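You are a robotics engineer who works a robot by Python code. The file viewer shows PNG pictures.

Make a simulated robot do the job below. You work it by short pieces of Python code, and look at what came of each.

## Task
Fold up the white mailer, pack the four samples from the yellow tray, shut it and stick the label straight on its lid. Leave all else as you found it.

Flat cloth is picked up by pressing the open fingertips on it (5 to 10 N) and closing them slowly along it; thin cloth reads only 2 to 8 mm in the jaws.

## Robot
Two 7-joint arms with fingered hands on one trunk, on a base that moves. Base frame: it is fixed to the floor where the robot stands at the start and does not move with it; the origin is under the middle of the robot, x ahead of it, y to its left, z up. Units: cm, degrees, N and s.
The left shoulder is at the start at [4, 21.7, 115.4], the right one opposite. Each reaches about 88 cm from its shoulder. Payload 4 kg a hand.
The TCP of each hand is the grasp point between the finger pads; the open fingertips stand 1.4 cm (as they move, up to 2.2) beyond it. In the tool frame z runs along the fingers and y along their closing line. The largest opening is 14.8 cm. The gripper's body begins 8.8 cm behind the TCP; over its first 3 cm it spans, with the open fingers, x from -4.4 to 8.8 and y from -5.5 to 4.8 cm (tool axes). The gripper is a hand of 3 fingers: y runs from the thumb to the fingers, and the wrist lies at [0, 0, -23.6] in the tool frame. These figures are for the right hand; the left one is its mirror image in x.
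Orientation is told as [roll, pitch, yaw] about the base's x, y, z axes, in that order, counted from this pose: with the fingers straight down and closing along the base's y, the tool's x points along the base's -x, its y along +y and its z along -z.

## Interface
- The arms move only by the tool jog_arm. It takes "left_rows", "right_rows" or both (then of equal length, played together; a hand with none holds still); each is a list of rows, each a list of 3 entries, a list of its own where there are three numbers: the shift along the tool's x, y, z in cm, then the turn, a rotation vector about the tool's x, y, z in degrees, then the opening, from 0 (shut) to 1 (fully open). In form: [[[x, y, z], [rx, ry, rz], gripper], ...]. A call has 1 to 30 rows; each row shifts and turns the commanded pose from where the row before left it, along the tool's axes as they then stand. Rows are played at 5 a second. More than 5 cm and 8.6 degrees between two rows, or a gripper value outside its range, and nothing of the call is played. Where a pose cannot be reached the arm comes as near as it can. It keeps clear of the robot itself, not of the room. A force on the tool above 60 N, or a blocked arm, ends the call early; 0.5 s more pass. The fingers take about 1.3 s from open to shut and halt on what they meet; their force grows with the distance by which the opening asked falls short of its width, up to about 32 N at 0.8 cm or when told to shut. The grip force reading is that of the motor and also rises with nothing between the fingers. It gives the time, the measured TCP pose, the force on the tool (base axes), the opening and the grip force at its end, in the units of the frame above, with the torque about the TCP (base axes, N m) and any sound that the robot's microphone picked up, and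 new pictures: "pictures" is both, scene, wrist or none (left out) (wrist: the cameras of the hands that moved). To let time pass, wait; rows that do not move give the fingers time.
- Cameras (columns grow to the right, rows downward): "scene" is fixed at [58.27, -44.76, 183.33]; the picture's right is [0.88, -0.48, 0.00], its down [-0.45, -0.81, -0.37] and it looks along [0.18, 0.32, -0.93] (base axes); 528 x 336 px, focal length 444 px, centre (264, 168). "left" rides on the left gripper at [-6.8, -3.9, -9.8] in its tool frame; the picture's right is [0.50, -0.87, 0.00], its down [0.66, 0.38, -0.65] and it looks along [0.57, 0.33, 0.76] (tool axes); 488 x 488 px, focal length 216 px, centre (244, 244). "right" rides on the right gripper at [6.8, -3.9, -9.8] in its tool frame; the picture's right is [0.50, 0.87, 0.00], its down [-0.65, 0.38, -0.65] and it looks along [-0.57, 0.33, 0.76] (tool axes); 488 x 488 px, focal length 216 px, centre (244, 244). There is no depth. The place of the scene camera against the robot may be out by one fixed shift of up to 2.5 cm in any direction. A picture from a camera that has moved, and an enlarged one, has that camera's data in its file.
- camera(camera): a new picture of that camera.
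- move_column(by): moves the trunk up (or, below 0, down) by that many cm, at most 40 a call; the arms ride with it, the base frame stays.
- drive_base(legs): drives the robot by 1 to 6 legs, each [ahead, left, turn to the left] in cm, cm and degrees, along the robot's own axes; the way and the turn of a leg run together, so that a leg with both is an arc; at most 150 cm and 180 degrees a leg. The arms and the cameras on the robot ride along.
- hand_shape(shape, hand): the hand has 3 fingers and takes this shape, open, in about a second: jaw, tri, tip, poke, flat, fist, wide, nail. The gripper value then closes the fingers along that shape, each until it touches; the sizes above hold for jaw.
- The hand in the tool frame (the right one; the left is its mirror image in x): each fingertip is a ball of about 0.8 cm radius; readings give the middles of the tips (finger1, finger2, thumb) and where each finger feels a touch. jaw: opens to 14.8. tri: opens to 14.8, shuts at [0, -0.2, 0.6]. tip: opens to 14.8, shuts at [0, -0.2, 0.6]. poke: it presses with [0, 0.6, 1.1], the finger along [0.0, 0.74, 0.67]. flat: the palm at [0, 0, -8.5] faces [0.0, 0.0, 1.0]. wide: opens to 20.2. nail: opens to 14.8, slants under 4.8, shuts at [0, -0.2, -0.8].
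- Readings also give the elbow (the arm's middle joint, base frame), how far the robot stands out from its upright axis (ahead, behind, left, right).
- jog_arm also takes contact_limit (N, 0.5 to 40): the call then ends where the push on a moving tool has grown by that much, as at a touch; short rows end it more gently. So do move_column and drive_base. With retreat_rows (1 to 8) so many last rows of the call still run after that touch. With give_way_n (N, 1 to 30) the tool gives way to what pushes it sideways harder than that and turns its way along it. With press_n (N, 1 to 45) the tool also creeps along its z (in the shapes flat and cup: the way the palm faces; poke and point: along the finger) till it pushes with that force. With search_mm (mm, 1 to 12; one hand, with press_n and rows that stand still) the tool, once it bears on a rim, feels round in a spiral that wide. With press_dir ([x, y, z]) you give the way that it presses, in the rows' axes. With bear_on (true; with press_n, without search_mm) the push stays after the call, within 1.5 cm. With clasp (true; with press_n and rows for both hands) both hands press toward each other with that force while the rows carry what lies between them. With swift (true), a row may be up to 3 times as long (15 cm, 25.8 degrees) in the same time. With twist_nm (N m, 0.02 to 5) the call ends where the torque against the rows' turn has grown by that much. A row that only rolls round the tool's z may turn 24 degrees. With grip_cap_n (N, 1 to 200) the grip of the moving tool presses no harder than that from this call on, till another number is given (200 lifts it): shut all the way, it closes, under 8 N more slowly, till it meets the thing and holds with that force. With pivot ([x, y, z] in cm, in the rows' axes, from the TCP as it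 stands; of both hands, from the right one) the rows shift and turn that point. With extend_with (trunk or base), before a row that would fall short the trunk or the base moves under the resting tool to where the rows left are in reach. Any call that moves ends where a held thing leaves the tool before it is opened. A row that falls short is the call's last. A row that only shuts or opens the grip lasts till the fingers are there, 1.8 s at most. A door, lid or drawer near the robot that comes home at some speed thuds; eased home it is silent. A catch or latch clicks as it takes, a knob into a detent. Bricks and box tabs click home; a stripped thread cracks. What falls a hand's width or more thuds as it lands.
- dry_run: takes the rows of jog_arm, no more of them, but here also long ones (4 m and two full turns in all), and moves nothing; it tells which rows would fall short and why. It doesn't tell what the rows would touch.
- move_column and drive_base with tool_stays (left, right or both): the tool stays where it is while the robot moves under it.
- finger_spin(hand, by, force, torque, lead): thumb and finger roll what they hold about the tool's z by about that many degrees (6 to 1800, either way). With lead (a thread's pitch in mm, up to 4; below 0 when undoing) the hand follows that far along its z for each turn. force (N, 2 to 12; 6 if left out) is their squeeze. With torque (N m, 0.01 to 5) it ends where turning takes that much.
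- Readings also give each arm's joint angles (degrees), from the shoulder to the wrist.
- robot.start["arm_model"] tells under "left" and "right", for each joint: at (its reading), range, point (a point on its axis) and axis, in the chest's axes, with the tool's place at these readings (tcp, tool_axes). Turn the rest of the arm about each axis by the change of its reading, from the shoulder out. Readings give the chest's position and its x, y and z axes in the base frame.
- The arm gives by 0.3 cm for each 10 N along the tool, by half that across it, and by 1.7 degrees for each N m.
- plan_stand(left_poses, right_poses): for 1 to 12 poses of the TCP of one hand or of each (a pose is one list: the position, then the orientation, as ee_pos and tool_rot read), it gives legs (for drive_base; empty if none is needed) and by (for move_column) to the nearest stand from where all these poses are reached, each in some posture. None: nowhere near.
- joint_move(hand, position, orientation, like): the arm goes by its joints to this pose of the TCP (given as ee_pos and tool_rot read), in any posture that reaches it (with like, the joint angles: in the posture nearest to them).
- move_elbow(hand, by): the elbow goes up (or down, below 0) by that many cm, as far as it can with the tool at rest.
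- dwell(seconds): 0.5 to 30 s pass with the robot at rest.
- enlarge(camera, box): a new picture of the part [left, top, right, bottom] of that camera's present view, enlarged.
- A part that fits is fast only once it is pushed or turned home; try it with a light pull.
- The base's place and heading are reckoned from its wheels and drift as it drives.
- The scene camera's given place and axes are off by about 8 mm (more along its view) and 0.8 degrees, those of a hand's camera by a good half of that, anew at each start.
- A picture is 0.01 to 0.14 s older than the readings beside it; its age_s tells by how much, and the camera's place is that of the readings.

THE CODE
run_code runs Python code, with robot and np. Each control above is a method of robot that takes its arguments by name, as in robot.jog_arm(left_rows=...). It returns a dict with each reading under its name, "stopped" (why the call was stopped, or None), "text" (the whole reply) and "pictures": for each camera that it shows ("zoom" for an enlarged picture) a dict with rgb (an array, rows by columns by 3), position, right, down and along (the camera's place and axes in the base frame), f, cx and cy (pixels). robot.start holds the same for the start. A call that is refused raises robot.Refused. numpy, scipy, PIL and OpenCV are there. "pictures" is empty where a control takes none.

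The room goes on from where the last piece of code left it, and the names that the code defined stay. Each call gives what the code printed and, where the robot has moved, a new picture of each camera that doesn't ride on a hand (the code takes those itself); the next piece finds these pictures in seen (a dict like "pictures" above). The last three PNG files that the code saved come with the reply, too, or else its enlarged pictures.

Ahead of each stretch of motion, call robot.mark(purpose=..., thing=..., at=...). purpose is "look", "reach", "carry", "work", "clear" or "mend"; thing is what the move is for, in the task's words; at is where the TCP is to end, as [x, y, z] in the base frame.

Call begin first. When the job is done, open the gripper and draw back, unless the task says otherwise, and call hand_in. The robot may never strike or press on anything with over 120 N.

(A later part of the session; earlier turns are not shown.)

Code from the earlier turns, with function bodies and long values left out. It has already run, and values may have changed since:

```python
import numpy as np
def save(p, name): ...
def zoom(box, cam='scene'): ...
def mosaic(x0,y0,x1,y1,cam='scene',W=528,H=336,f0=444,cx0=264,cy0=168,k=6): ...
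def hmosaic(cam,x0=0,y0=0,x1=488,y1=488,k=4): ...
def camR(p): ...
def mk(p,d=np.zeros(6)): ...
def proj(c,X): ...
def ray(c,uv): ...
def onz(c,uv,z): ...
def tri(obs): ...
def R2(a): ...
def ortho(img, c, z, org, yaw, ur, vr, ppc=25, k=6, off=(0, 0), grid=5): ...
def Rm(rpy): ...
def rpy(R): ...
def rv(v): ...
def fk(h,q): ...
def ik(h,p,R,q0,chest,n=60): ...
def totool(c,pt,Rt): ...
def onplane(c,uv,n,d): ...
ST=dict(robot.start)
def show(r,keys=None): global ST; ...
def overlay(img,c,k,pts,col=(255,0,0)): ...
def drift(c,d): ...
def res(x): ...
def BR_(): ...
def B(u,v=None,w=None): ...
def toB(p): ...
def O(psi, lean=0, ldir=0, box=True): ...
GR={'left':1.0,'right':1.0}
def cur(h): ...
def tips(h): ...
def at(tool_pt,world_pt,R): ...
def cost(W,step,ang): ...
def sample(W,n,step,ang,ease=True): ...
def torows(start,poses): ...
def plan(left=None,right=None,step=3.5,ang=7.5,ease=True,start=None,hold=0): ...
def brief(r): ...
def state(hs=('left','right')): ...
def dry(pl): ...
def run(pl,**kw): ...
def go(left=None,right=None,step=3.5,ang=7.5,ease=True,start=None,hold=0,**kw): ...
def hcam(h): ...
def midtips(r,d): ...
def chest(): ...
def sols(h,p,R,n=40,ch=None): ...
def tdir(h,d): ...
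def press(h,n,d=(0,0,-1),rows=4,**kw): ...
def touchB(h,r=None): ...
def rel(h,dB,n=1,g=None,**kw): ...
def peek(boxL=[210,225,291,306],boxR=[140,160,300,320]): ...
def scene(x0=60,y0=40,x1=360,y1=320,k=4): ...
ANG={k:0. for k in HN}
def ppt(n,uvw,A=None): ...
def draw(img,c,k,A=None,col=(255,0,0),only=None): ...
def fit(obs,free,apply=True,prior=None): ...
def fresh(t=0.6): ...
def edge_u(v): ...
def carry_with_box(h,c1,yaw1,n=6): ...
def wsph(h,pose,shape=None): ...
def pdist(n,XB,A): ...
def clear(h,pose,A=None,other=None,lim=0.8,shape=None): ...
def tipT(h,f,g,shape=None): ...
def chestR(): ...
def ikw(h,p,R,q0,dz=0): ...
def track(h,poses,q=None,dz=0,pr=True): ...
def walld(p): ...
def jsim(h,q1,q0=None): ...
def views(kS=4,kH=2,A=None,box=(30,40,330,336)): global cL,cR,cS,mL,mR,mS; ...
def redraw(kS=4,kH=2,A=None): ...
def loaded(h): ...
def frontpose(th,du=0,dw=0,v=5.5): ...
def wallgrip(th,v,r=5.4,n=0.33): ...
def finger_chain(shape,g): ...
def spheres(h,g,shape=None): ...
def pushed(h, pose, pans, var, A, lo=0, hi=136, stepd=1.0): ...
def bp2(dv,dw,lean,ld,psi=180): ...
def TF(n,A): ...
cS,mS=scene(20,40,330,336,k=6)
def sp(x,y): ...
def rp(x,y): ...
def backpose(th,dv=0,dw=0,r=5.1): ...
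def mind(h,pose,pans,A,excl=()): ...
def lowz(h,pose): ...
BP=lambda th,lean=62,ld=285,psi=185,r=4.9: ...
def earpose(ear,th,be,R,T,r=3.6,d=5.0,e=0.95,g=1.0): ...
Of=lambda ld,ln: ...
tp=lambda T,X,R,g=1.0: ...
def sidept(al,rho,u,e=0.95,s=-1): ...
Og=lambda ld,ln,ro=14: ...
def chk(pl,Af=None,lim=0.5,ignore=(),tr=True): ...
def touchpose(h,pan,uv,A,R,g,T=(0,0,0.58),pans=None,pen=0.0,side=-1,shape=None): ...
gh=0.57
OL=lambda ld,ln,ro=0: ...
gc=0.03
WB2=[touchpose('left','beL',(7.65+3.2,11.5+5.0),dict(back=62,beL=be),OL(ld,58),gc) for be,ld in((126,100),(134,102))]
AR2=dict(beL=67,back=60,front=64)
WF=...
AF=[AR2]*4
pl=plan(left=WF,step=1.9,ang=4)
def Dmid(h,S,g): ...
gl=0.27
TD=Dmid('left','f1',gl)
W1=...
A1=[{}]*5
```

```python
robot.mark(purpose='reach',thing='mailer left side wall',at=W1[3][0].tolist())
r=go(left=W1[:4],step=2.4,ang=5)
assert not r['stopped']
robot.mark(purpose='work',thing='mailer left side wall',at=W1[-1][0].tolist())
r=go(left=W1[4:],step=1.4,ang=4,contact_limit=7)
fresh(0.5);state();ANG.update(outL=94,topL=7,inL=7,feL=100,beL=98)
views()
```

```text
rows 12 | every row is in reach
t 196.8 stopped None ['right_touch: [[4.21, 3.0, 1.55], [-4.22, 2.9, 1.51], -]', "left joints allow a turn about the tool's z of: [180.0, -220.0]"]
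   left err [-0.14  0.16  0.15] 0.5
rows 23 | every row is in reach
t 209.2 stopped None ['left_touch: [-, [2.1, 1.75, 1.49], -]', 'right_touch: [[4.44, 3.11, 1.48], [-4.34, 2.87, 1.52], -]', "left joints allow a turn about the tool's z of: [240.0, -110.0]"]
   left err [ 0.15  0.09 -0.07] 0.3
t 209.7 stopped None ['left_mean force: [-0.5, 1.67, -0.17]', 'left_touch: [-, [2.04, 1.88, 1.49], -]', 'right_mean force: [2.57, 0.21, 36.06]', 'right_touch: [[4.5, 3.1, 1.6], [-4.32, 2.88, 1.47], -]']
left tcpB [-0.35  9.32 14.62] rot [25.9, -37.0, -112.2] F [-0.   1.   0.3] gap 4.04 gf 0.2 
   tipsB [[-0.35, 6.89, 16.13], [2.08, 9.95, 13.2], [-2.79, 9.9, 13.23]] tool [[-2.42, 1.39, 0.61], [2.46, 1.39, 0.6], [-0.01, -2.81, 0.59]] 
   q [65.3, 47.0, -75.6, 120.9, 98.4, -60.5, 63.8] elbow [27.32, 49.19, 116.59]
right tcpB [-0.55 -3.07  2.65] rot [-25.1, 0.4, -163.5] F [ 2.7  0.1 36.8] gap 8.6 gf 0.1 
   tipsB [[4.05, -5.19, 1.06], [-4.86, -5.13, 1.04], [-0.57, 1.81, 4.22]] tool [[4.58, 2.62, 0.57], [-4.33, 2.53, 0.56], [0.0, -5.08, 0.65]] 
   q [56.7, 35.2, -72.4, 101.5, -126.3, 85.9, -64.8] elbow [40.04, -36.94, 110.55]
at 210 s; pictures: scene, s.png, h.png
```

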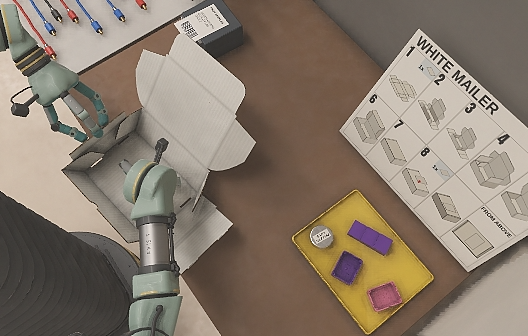

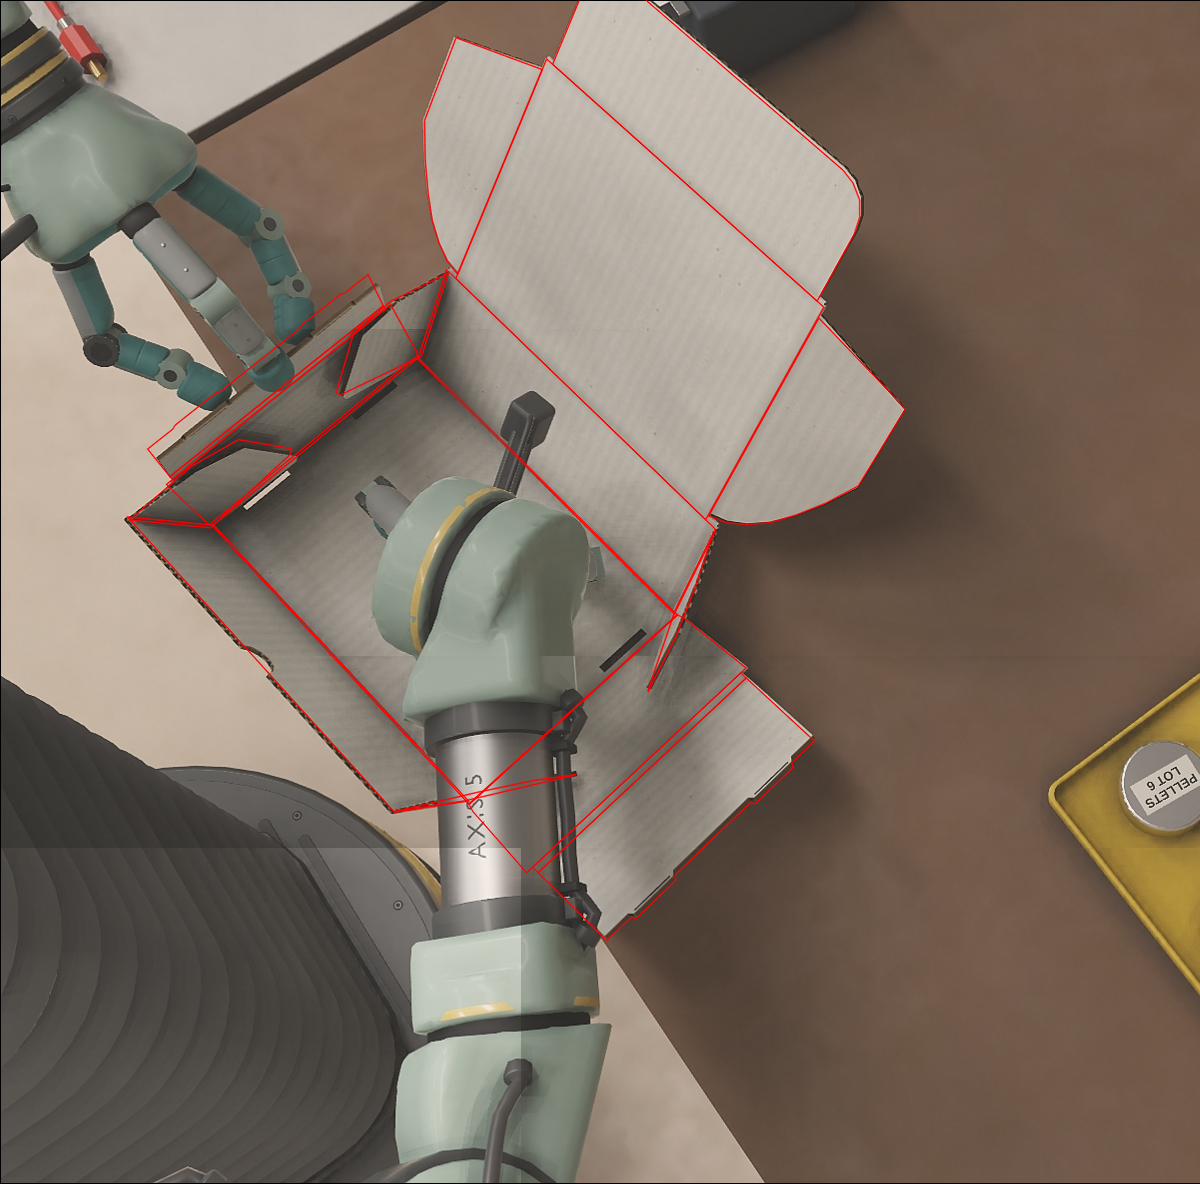

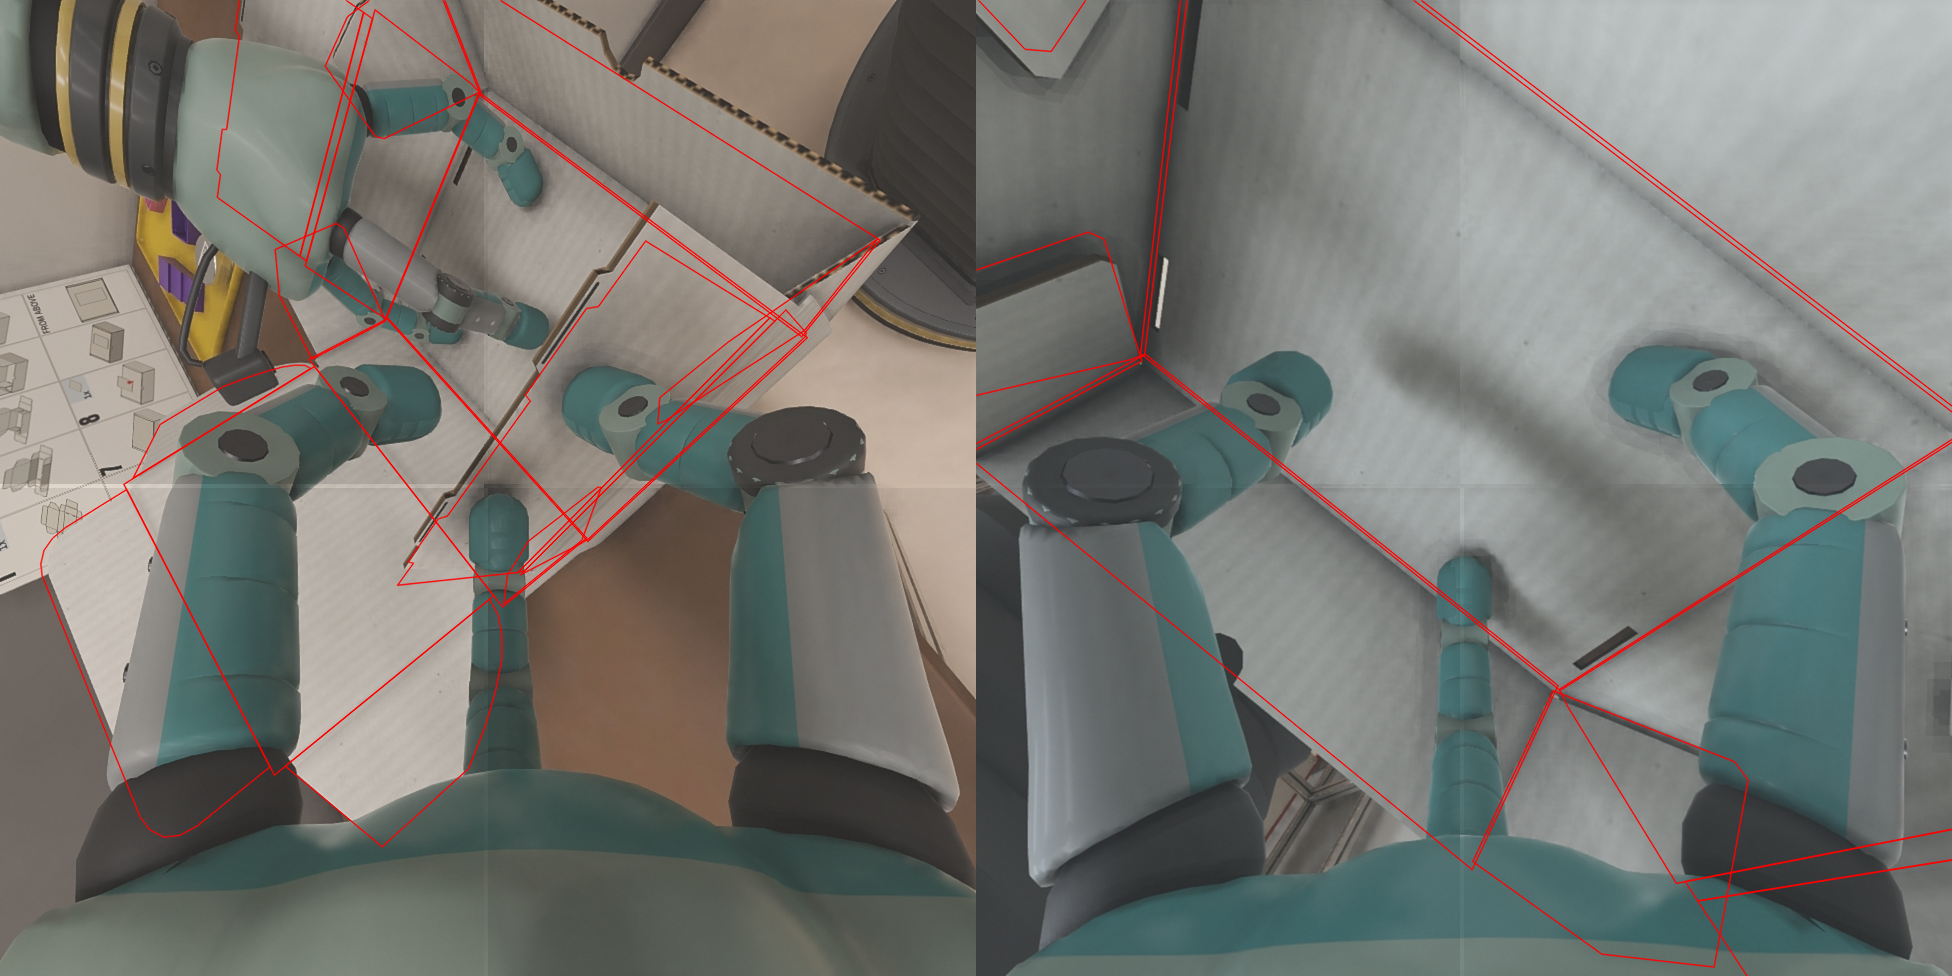

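```python
fit([('inL',(7.03,26.33),cS,(374,286),4),('inL',(-7.03,26.33),cS,(157,459),4),('outL',(-7.75,18.87),cS,(167,487),4)],['outL','topL','inL'],prior={'topL':(8,2),'inL':(8,2)})
W2=[];A2=[]
for al,ph,rho,ln in [(82,7,25.2,48),(64,4,25.2,53),(49,1,25.3,55),(47,0,28.6,54)]:
    A=dict(outL=al,topL=ph/2,inL=ph/2,feL=max(67,al),beL=max(67,al));W2.append(tp(TD,ppt('inL',(-0.3,rho,-1.1),dict(ANG,**A)),OL(90,ln),gl));A2.append(A)
W2.append((B(0.2,22.5,17.5),OL(90,44),0.45));A2.append(A2[-1])
for P,A in zip(W2,A2):print(toB(P[0]).round(1),A.get('outL'),clear('left',P,A,cur('right'),lim=1.0))
RLh=OL(90,25);TLh=Dmid('left','f1',gh);PLh=tp(TLh,(0.4,5.8,0.85),RLh,gh)
for A in (dict(A2[-1]),dict(A2[-1],back=88,front=88,feL=82,beL=82,outL=40,outR=90,topR=45,inR=45,feR=90,beR=90)):print(clear('left',PLh,A,lim=2))
q=track('left',W2+[PLh])
```

```text
{'outL': np.float64(95.16), 'topL': np.float64(8.49), 'inL': np.float64(8.47)} res cm [0.19 0.02 0.07]
[-0.3 13.4 14.7] 82 f22~inL 0.0o
[-0.3 17.8 13.3] 64 th2~inL -0.0o
[-0.3 21.  11. ] 49 f22~inL 0.0o
[-0.3 23.6 13. ] 47 
[ 0.2 22.5 17.5] 47 
f22~base -0.1i, f22~table 0.1
f22~base -0.1i, th0~front 1.9i, f20~back 1.1i, f20~lid 1.6i, f20~beL 1.9i, f22~table 0.1
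[ 61  54 -73 121 105 -56  51] err 0.0 elbow [ 23  52 116] wall 116
[ 53  62 -69 118 116 -50  31] err 0.0 elbow [ 18  54 116] wall 118
[ 47  65 -66 114 124 -49  16] err 0.0 elbow [ 15  55 116] wall 120
[ 48  69 -65 115 129 -52  15] err 0.0 elbow [ 14  56 117] wall 121
[ 63  67 -69 120 122 -64  41] err 0.0 elbow [ 17  56 120] wall 120
[ 64  27 -86 105  89 -74  76] err 0.0 elbow [ 34  39 112] wall 102
at 210 s; pictures: none, as the robot has not moved
```

```python
robot.mark(purpose='clear',thing='mailer left side wall',at=W2[-1][0].tolist())
r=go(left=W2,step=2.0,ang=5)
state();ANG.update(outL=46,topL=0.5,inL=0.5,feL=69,beL=68)
views()
```

```text
rows 12 | every row is in reach
t 213.5 stopped None ['right_touch: [[4.33, 2.97, 1.37], [-4.41, 2.97, 1.48], -]', "left joints allow a turn about the tool's z of: [270.0, -140.0]"]
   left err [-0.05 -0.39  0.07] 0.3
left tcpB [ 0.15 22.11 17.57] rot [25.5, -36.9, -112.1] F [ 1.  -0.1  0.3] gap 6.57 gf 0.0 
   tipsB [[0.26, 18.72, 20.01], [3.69, 23.21, 15.62], [-3.34, 23.17, 15.76]] tool [[-3.53, 2.15, 0.59], [3.62, 2.0, 0.65], [0.01, -4.04, 0.58]] 
   q [62.5, 66.3, -67.5, 121.0, 120.7, -64.8, 42.1] elbow [17.03, 55.48, 120.23]
right tcpB [-0.38 -3.04  2.47] rot [-25.0, 0.1, -163.5] F [ 5.4 -0.7 37.4] gap 8.59 gf 0.2 
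   tipsB [[4.18, -5.17, 0.88], [-4.88, -5.06, 0.9], [-0.39, 1.84, 4.03]] tool [[4.56, 2.62, 0.55], [-4.5, 2.48, 0.57], [0.0, -5.08, 0.65]] 
   q [56.8, 35.1, -72.4, 101.1, -126.2, 86.1, -64.9] elbow [40.25, -36.57, 110.83]
at 214 s; pictures: scene, s.png, h.png
```

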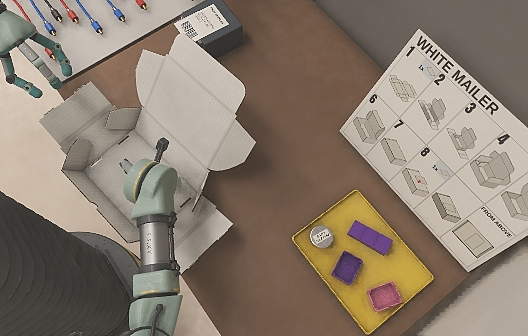

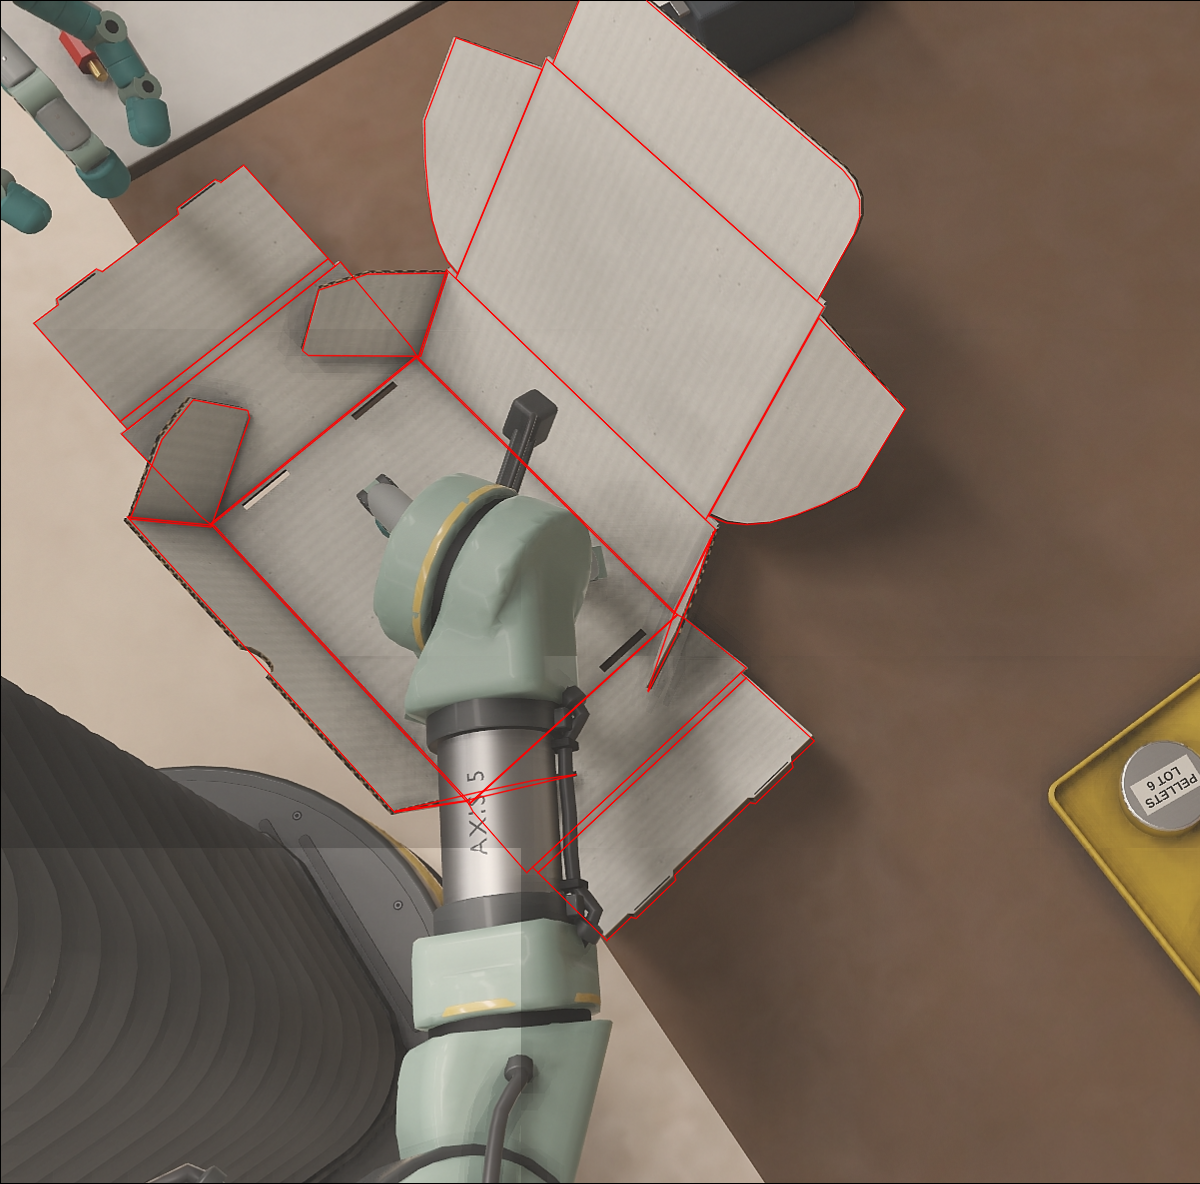

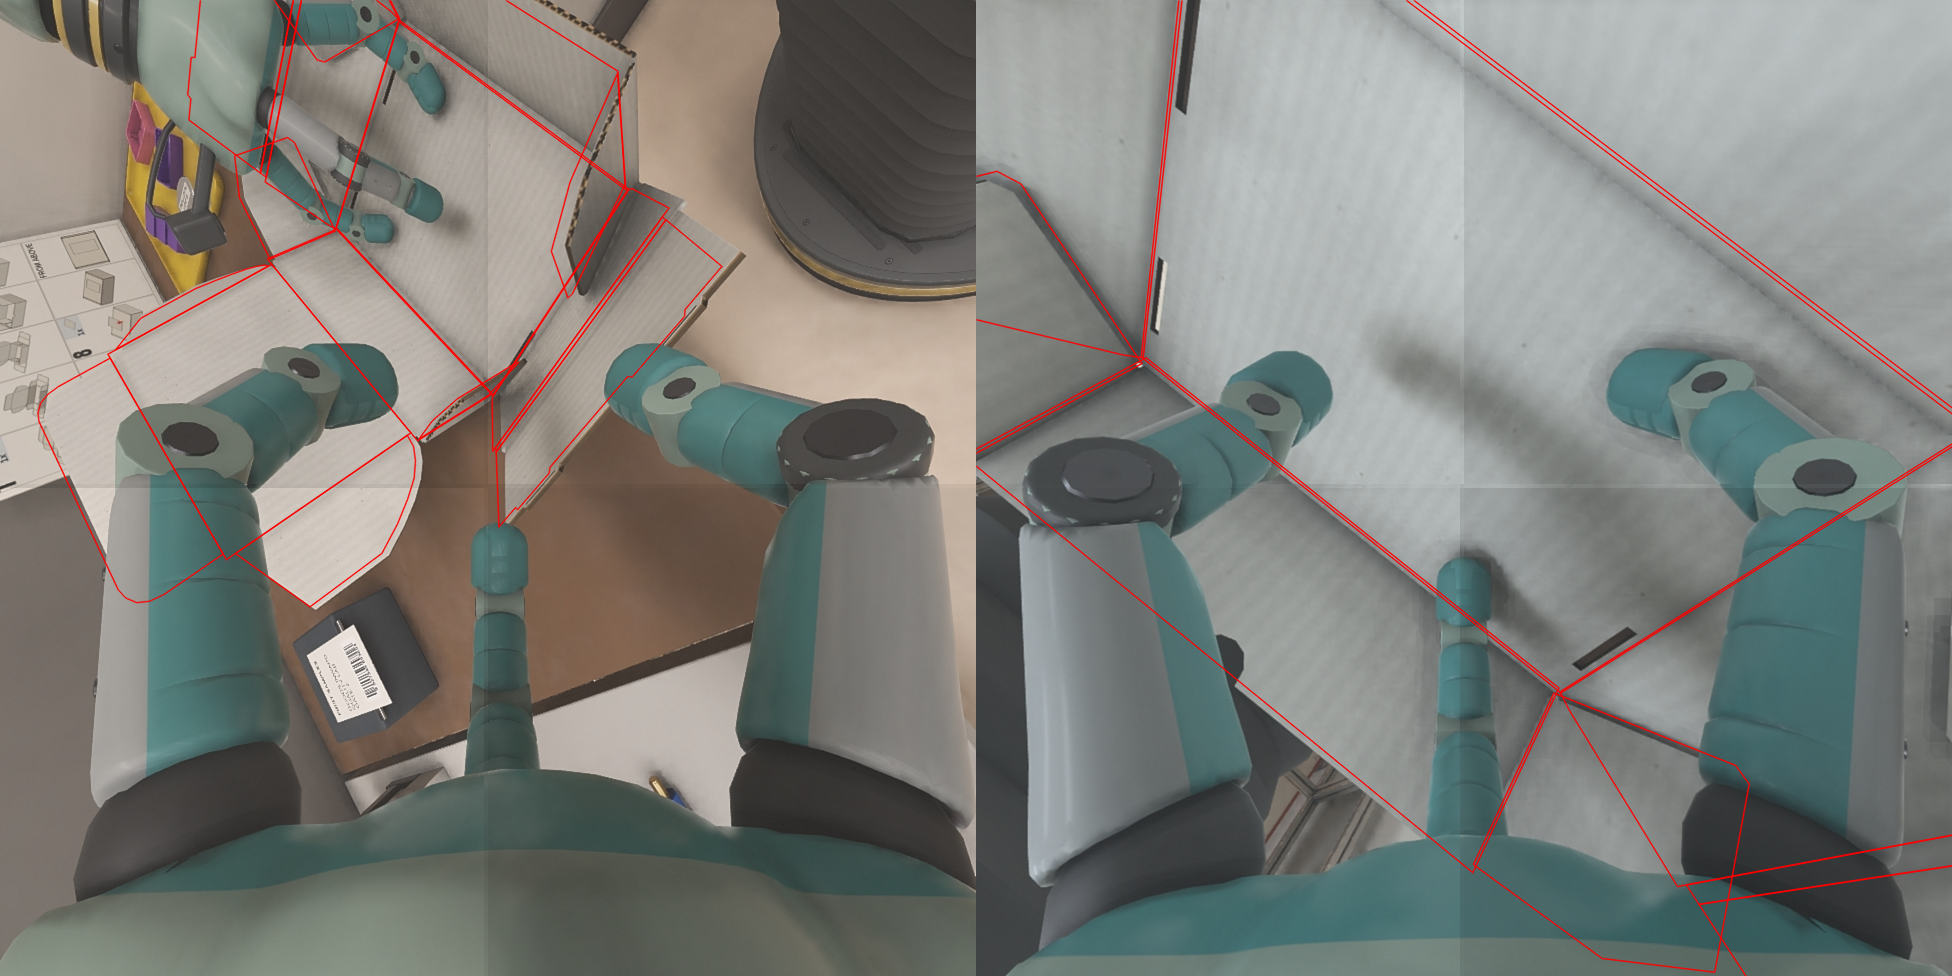

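```python
ANG.update(outR=31,topR=0,inR=0,feR=55,beR=58)
PLh=tp(TLh,(-0.1,5.8,0.85),RLh,gh)
OR=lambda ln,ld=270:O(180+(ld-270),ln,ld)
def inpt(s,al,ph,u,lev,e,split=0.5):
    k='R' if s<0 else 'L';A={'out'+k:al,'top'+k:ph*split,'in'+k:ph*(1-split)}
    return ppt('in'+k,(u,s*(18.87+lev),-0.1-e),dict(ANG,**A))
TP=np.array([0,-0.15,0.58])
pR,RR,_=cur('right')
WRa=[(pR+[0,0,4.5],RR,gh),(B(-1,-6,12.5),OR(28),gh),(B(-1,-20,15.5),OR(42),0.42),(B(-1,-27.5,12.5),OR(50),0.32),tp(TP,inpt(-1,31,0,-1,10.2,0),OR(52),0.3)]
WLa=[(B(0,20,17.8),OL(90,42),0.5),(B(-0.1,11,16),OL(90,30),gh),tp(TLh,(-0.1,6.2,8),RLh,gh),tp(TLh,(-0.1,5.8,1.5),RLh,gh)]
pl=plan(left=WLa,right=WRa,start=loaded('right'),step=3.0,ang=7)
chk(pl,{},lim=0.9);dry(pl)
brk=[(31,0,52),(42,4,48),(50,10,38),(52,24,26),(53,38,14),(54,52,4)]
WK=[tp(TP,inpt(-1,al,ph,-1,5.9,0),OR(ln),0.0) for al,ph,ln in brk]
for P,(al,ph,ln) in zip(WK,brk):
    X=toB(P[0]+P[1]@TP);print(X.round(2),'rho %.2f'%np.hypot(X[1]+11.7,X[2]+0.1),'mis',90-ln-al-ph,clear('right',P,dict(outR=al,topR=ph/2,inR=ph/2,feR=68,beR=62),PLh,lim=0.8))
track('right',WK);
```

```text
0 R [-0.5 -2.8  2.4] f22~base -0.1i, f22~table 0.1
14 L [-0.1  3.8  3.1] f22~base 0.6i, f22~table 0.8
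{'left': array([ 64,  27, -85, 106,  89, -76,  78]), 'right': array([  56,   55,  -62,   65,  -87,  104, -131])}
rows 15 | every row is in reach
[ -1.   -22.9    6.63] rho 13.07 mis 7 f12~inR -0.5o
[ -1.   -21.14   8.93] rho 13.06 mis -4 f12~inR -0.5o
[ -1.   -19.3   10.47] rho 13.02 mis -8 f22~inR -0.5o
[ -1.   -17.66  11.23] rho 12.80 mis -12 f12~inR -0.5o
[ -1.  -16.1  11.5] rho 12.40 mis -15 f12~inR -0.5o
[ -1.   -14.55  11.39] rho 11.83 mis -20 f12~inR -0.6o
[  52   53  -61   71  -86   97 -125] err 0.0 elbow [ 34 -46 113] wall 17
[  54   55  -61   80  -89   94 -114] err 0.0 elbow [ 34 -47 115] wall 16
[ 59  56 -64  91 -98  92 -99] err 0.0 elbow [ 35 -47 116] wall 16
[  66   53  -69   99 -110   95  -86] err 0.0 elbow [ 37 -46 118] wall 17
[  72   49  -76  105 -122  101  -76] err 0.0 elbow [ 39 -44 120] wall 19
[  77   43  -82  108 -131  108  -69] err 0.0 elbow [ 42 -40 121] wall 22
at 214 s; pictures: scene
```

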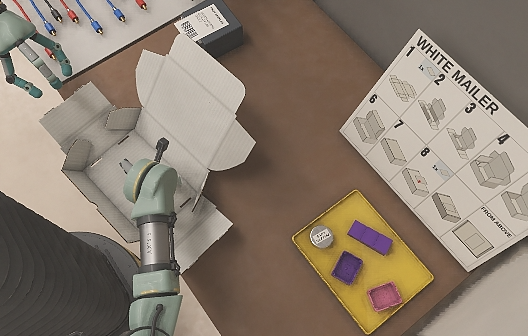

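```python
robot.mark(purpose='reach',thing='mailer base and right side wall',at=WRa[-1][0].tolist())
r=run(pl)
assert not r['stopped']
robot.mark(purpose='work',thing='mailer base (hold it down)',at=PLh[0].tolist())
r=press('left',38,rows=5,bear_on=True)
state()
views()
```

```text
t 218.2 stopped None ["left joints allow a turn about the tool's z of: [250.0, -90.0]", "right joints allow a turn about the tool's z of: [300.0, -40.0]"]
   left err [0.07 0.39 0.19] 0.1
   right err [-0.62 -0.4  -1.02] 0.9
t 219.6 stopped None ['left_mean force: [-2.33, 2.41, 18.17]', 'left_touch: [-, [4.49, 2.21, 1.44], [0.47, -5.41, 1.29]]', 'right_mean force: [-0.17, 0.01, -0.22]', "left joints allow a turn about the tool's z of: [250.0, -90.0]"]
left tcpB [-0.01  4.06  2.46] rot [12.5, -21.1, -105.6] F [-2.8  4.9 38.4] gap 8.28 gf 0.0 
   tipsB [[-0.03, -0.7, 3.94], [4.33, 6.04, 1.0], [-4.36, 6.12, 1.0]] tool [[-4.31, 2.43, 0.62], [4.24, 2.59, 0.51], [0.01, -5.0, 0.5]] 
   q [63.9, 27.9, -86.2, 105.9, 88.2, -74.9, 77.6] elbow [33.86, 39.46, 112.51]
right tcpB [ -1.77 -27.36   8.22] rot [-52.9, -0.1, -163.6] F [ 1.  -0.4  0.1] gap 4.46 gf 0.0 
   tipsB [[0.89, -27.84, 6.68], [-4.43, -27.79, 6.69], [-1.79, -25.09, 10.25]] tool [[2.66, 1.52, 0.54], [-2.66, 1.49, 0.58], [-0.02, -2.98, 0.59]] 
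   q [54.3, 55.6, -62.6, 65.5, -85.6, 103.1, -132.0] elbow [34.02, -47.53, 114.98]
at 220 s; pictures: scene, s.png, h.png
```

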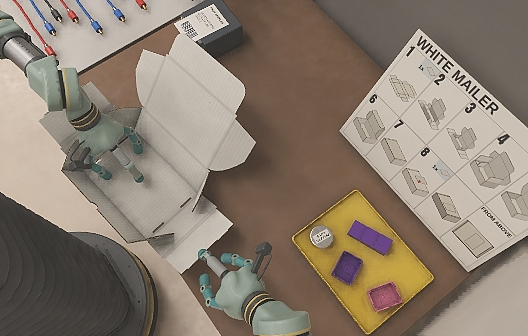

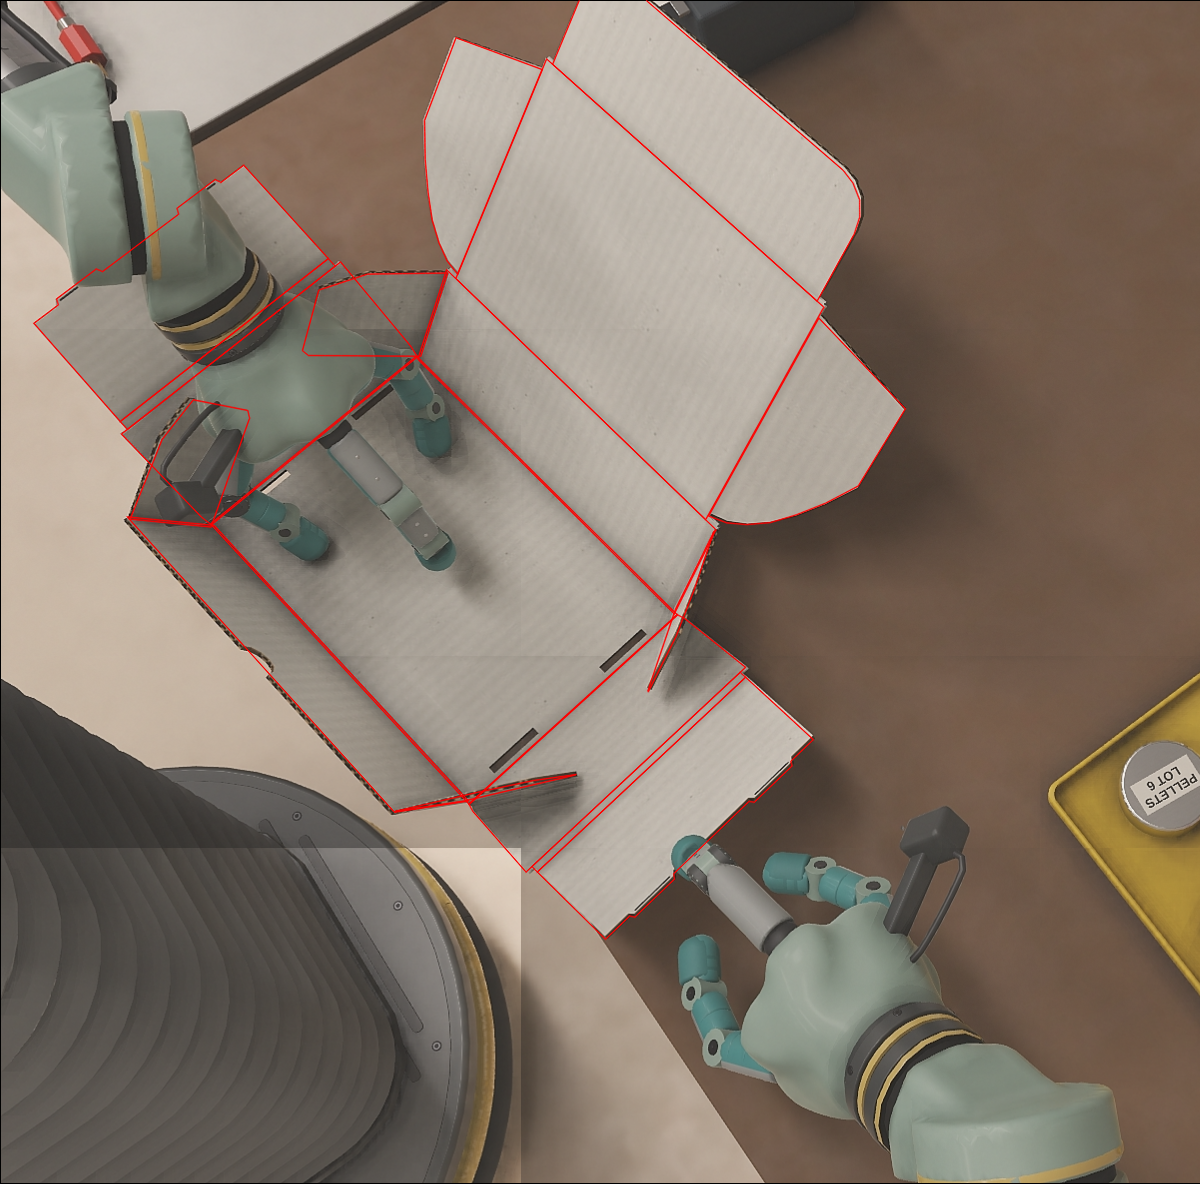

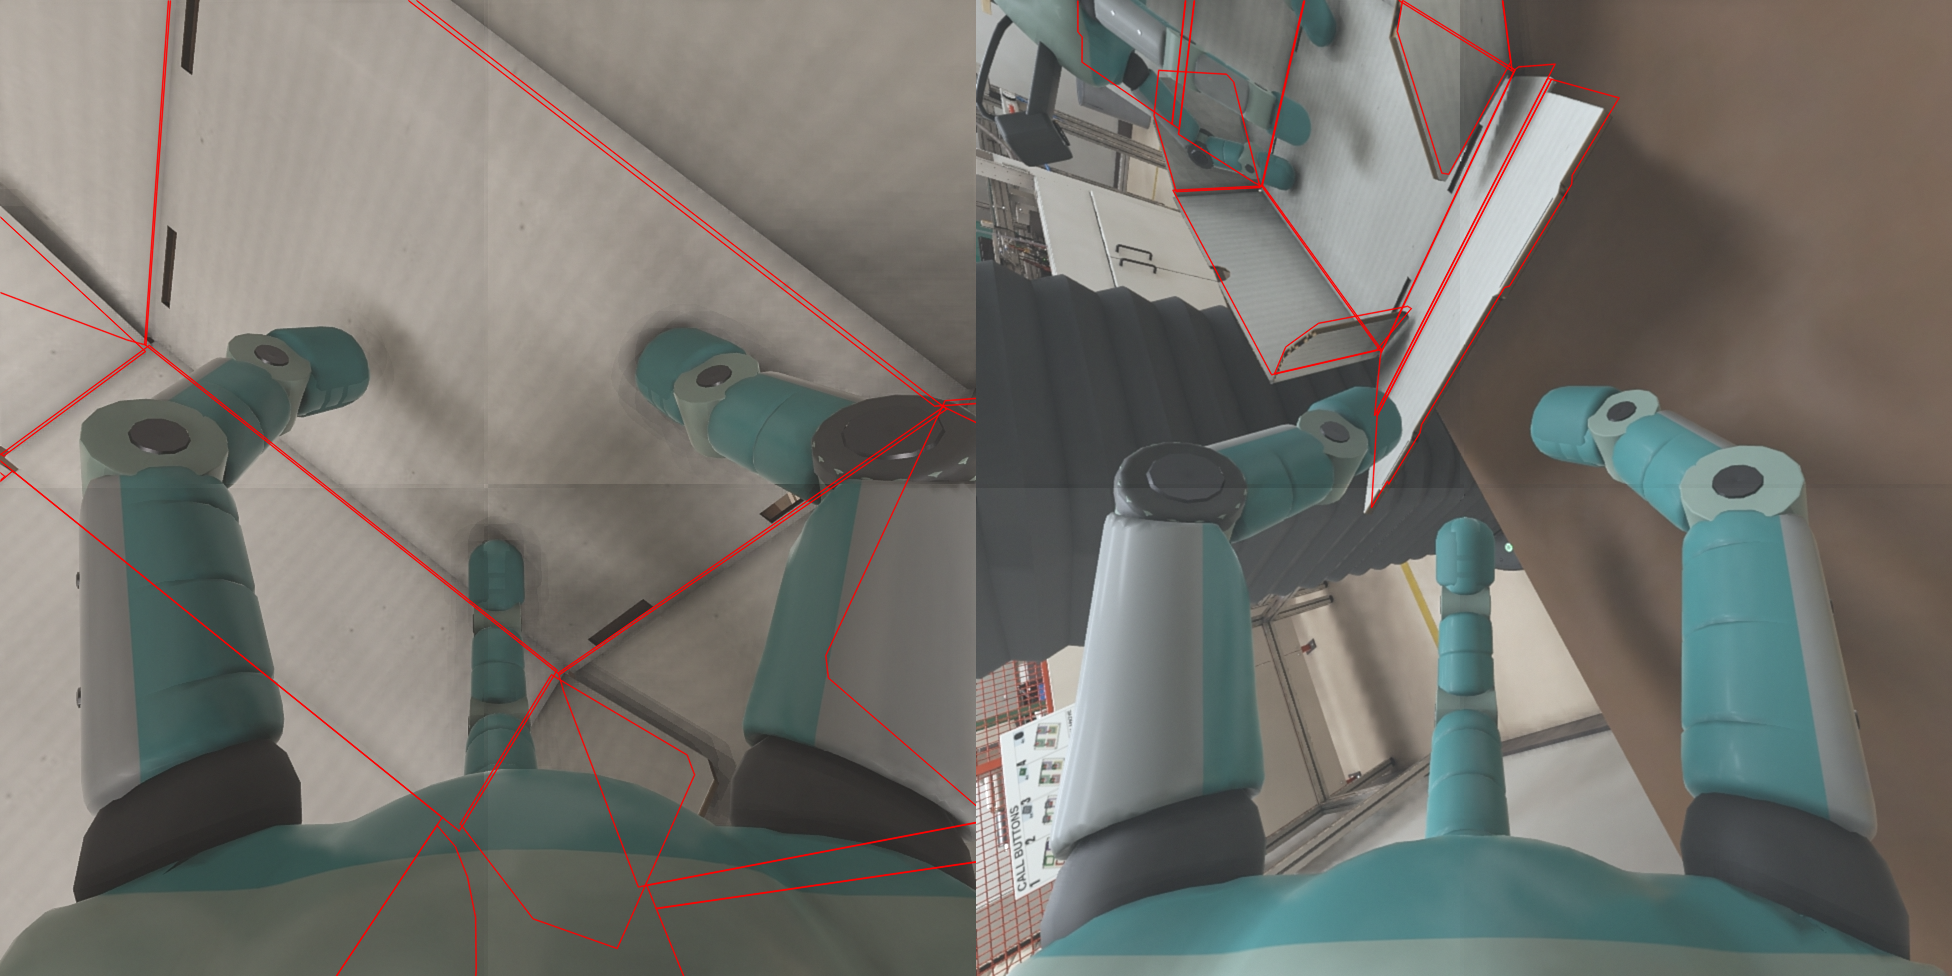

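```python
W=[tp(TP,inpt(-1,31,0,-1,8.4,0),OR(52),0.28),(WK[0][0],WK[0][1],0.2)]
robot.mark(purpose='reach',thing='mailer right inner wall',at=W[-1][0].tolist())
r=go(right=W,step=1.4,ang=5,contact_limit=6)
assert not r['stopped']
r=robot.jog_arm(right_rows=[[[0,0,0],[0,0,0],0.0]],grip_cap_n=28);brief(r);GR['right']=0.0
fresh(0.5);state()
views()
```

```text
rows 5 | every row is in reach
t 223.0 stopped None ['left_touch: [-, [4.55, 2.17, 1.45], [0.47, -5.37, 1.46]]', "right joints allow a turn about the tool's z of: [300.0, -40.0]"]
   right err [ 0.18 -0.26 -0.06] 0.1
t 224.7 stopped None ['left_mean force: [-4.93, 2.7, 38.44]', 'left_touch: [-, [4.49, 2.13, 1.49], [0.47, -5.36, 1.44]]', 'right_mean force: [0.02, 0.31, 0.13]', 'right_touch: [-, [-0.2, 0.28, 0.46], [-0.04, -0.37, 0.52]]', "right joints allow a turn about the tool's z of: [300.0, -40.0]"]
t 225.2 stopped None ['left_mean force: [-4.62, 1.99, 37.94]', 'left_touch: [-, [4.55, 2.05, 1.37], [0.58, -5.42, 1.39]]', 'right_mean force: [-0.8, 2.41, 0.07]', 'right_touch: [-, -, [-0.06, -0.38, 0.59]]']
left tcpB [-0.06  3.98  2.37] rot [12.6, -21.0, -106.1] F [-3.1  4.1 37.7] gap 8.37 gf 0.1 
   tipsB [[-0.12, -0.78, 3.85], [4.32, 6.04, 0.94], [-4.4, 6.01, 0.89]] tool [[-4.31, 2.43, 0.62], [4.33, 2.55, 0.44], [-0.05, -4.99, 0.53]] 
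   q [64.2, 27.8, -86.3, 105.8, 88.5, -75.1, 77.1] elbow [33.83, 39.29, 112.73]
right tcpB [ -0.61 -23.78   6.6 ] rot [-52.2, 0.0, -163.6] F [ 0.3  2.3 -0.6] gap 0.03 gf 28.6 
   tipsB [[-0.11, -23.67, 5.86], [-1.05, -23.57, 5.89], [-0.54, -22.77, 6.82]] tool [[0.5, 0.52, 0.54], [-0.44, 0.44, 0.6], [0.07, -0.79, 0.66]] 
   q [52.3, 52.9, -61.6, 69.6, -85.8, 96.8, -125.1] elbow [34.43, -46.36, 113.59]
at 225 s; pictures: scene, s.png, h.png
```

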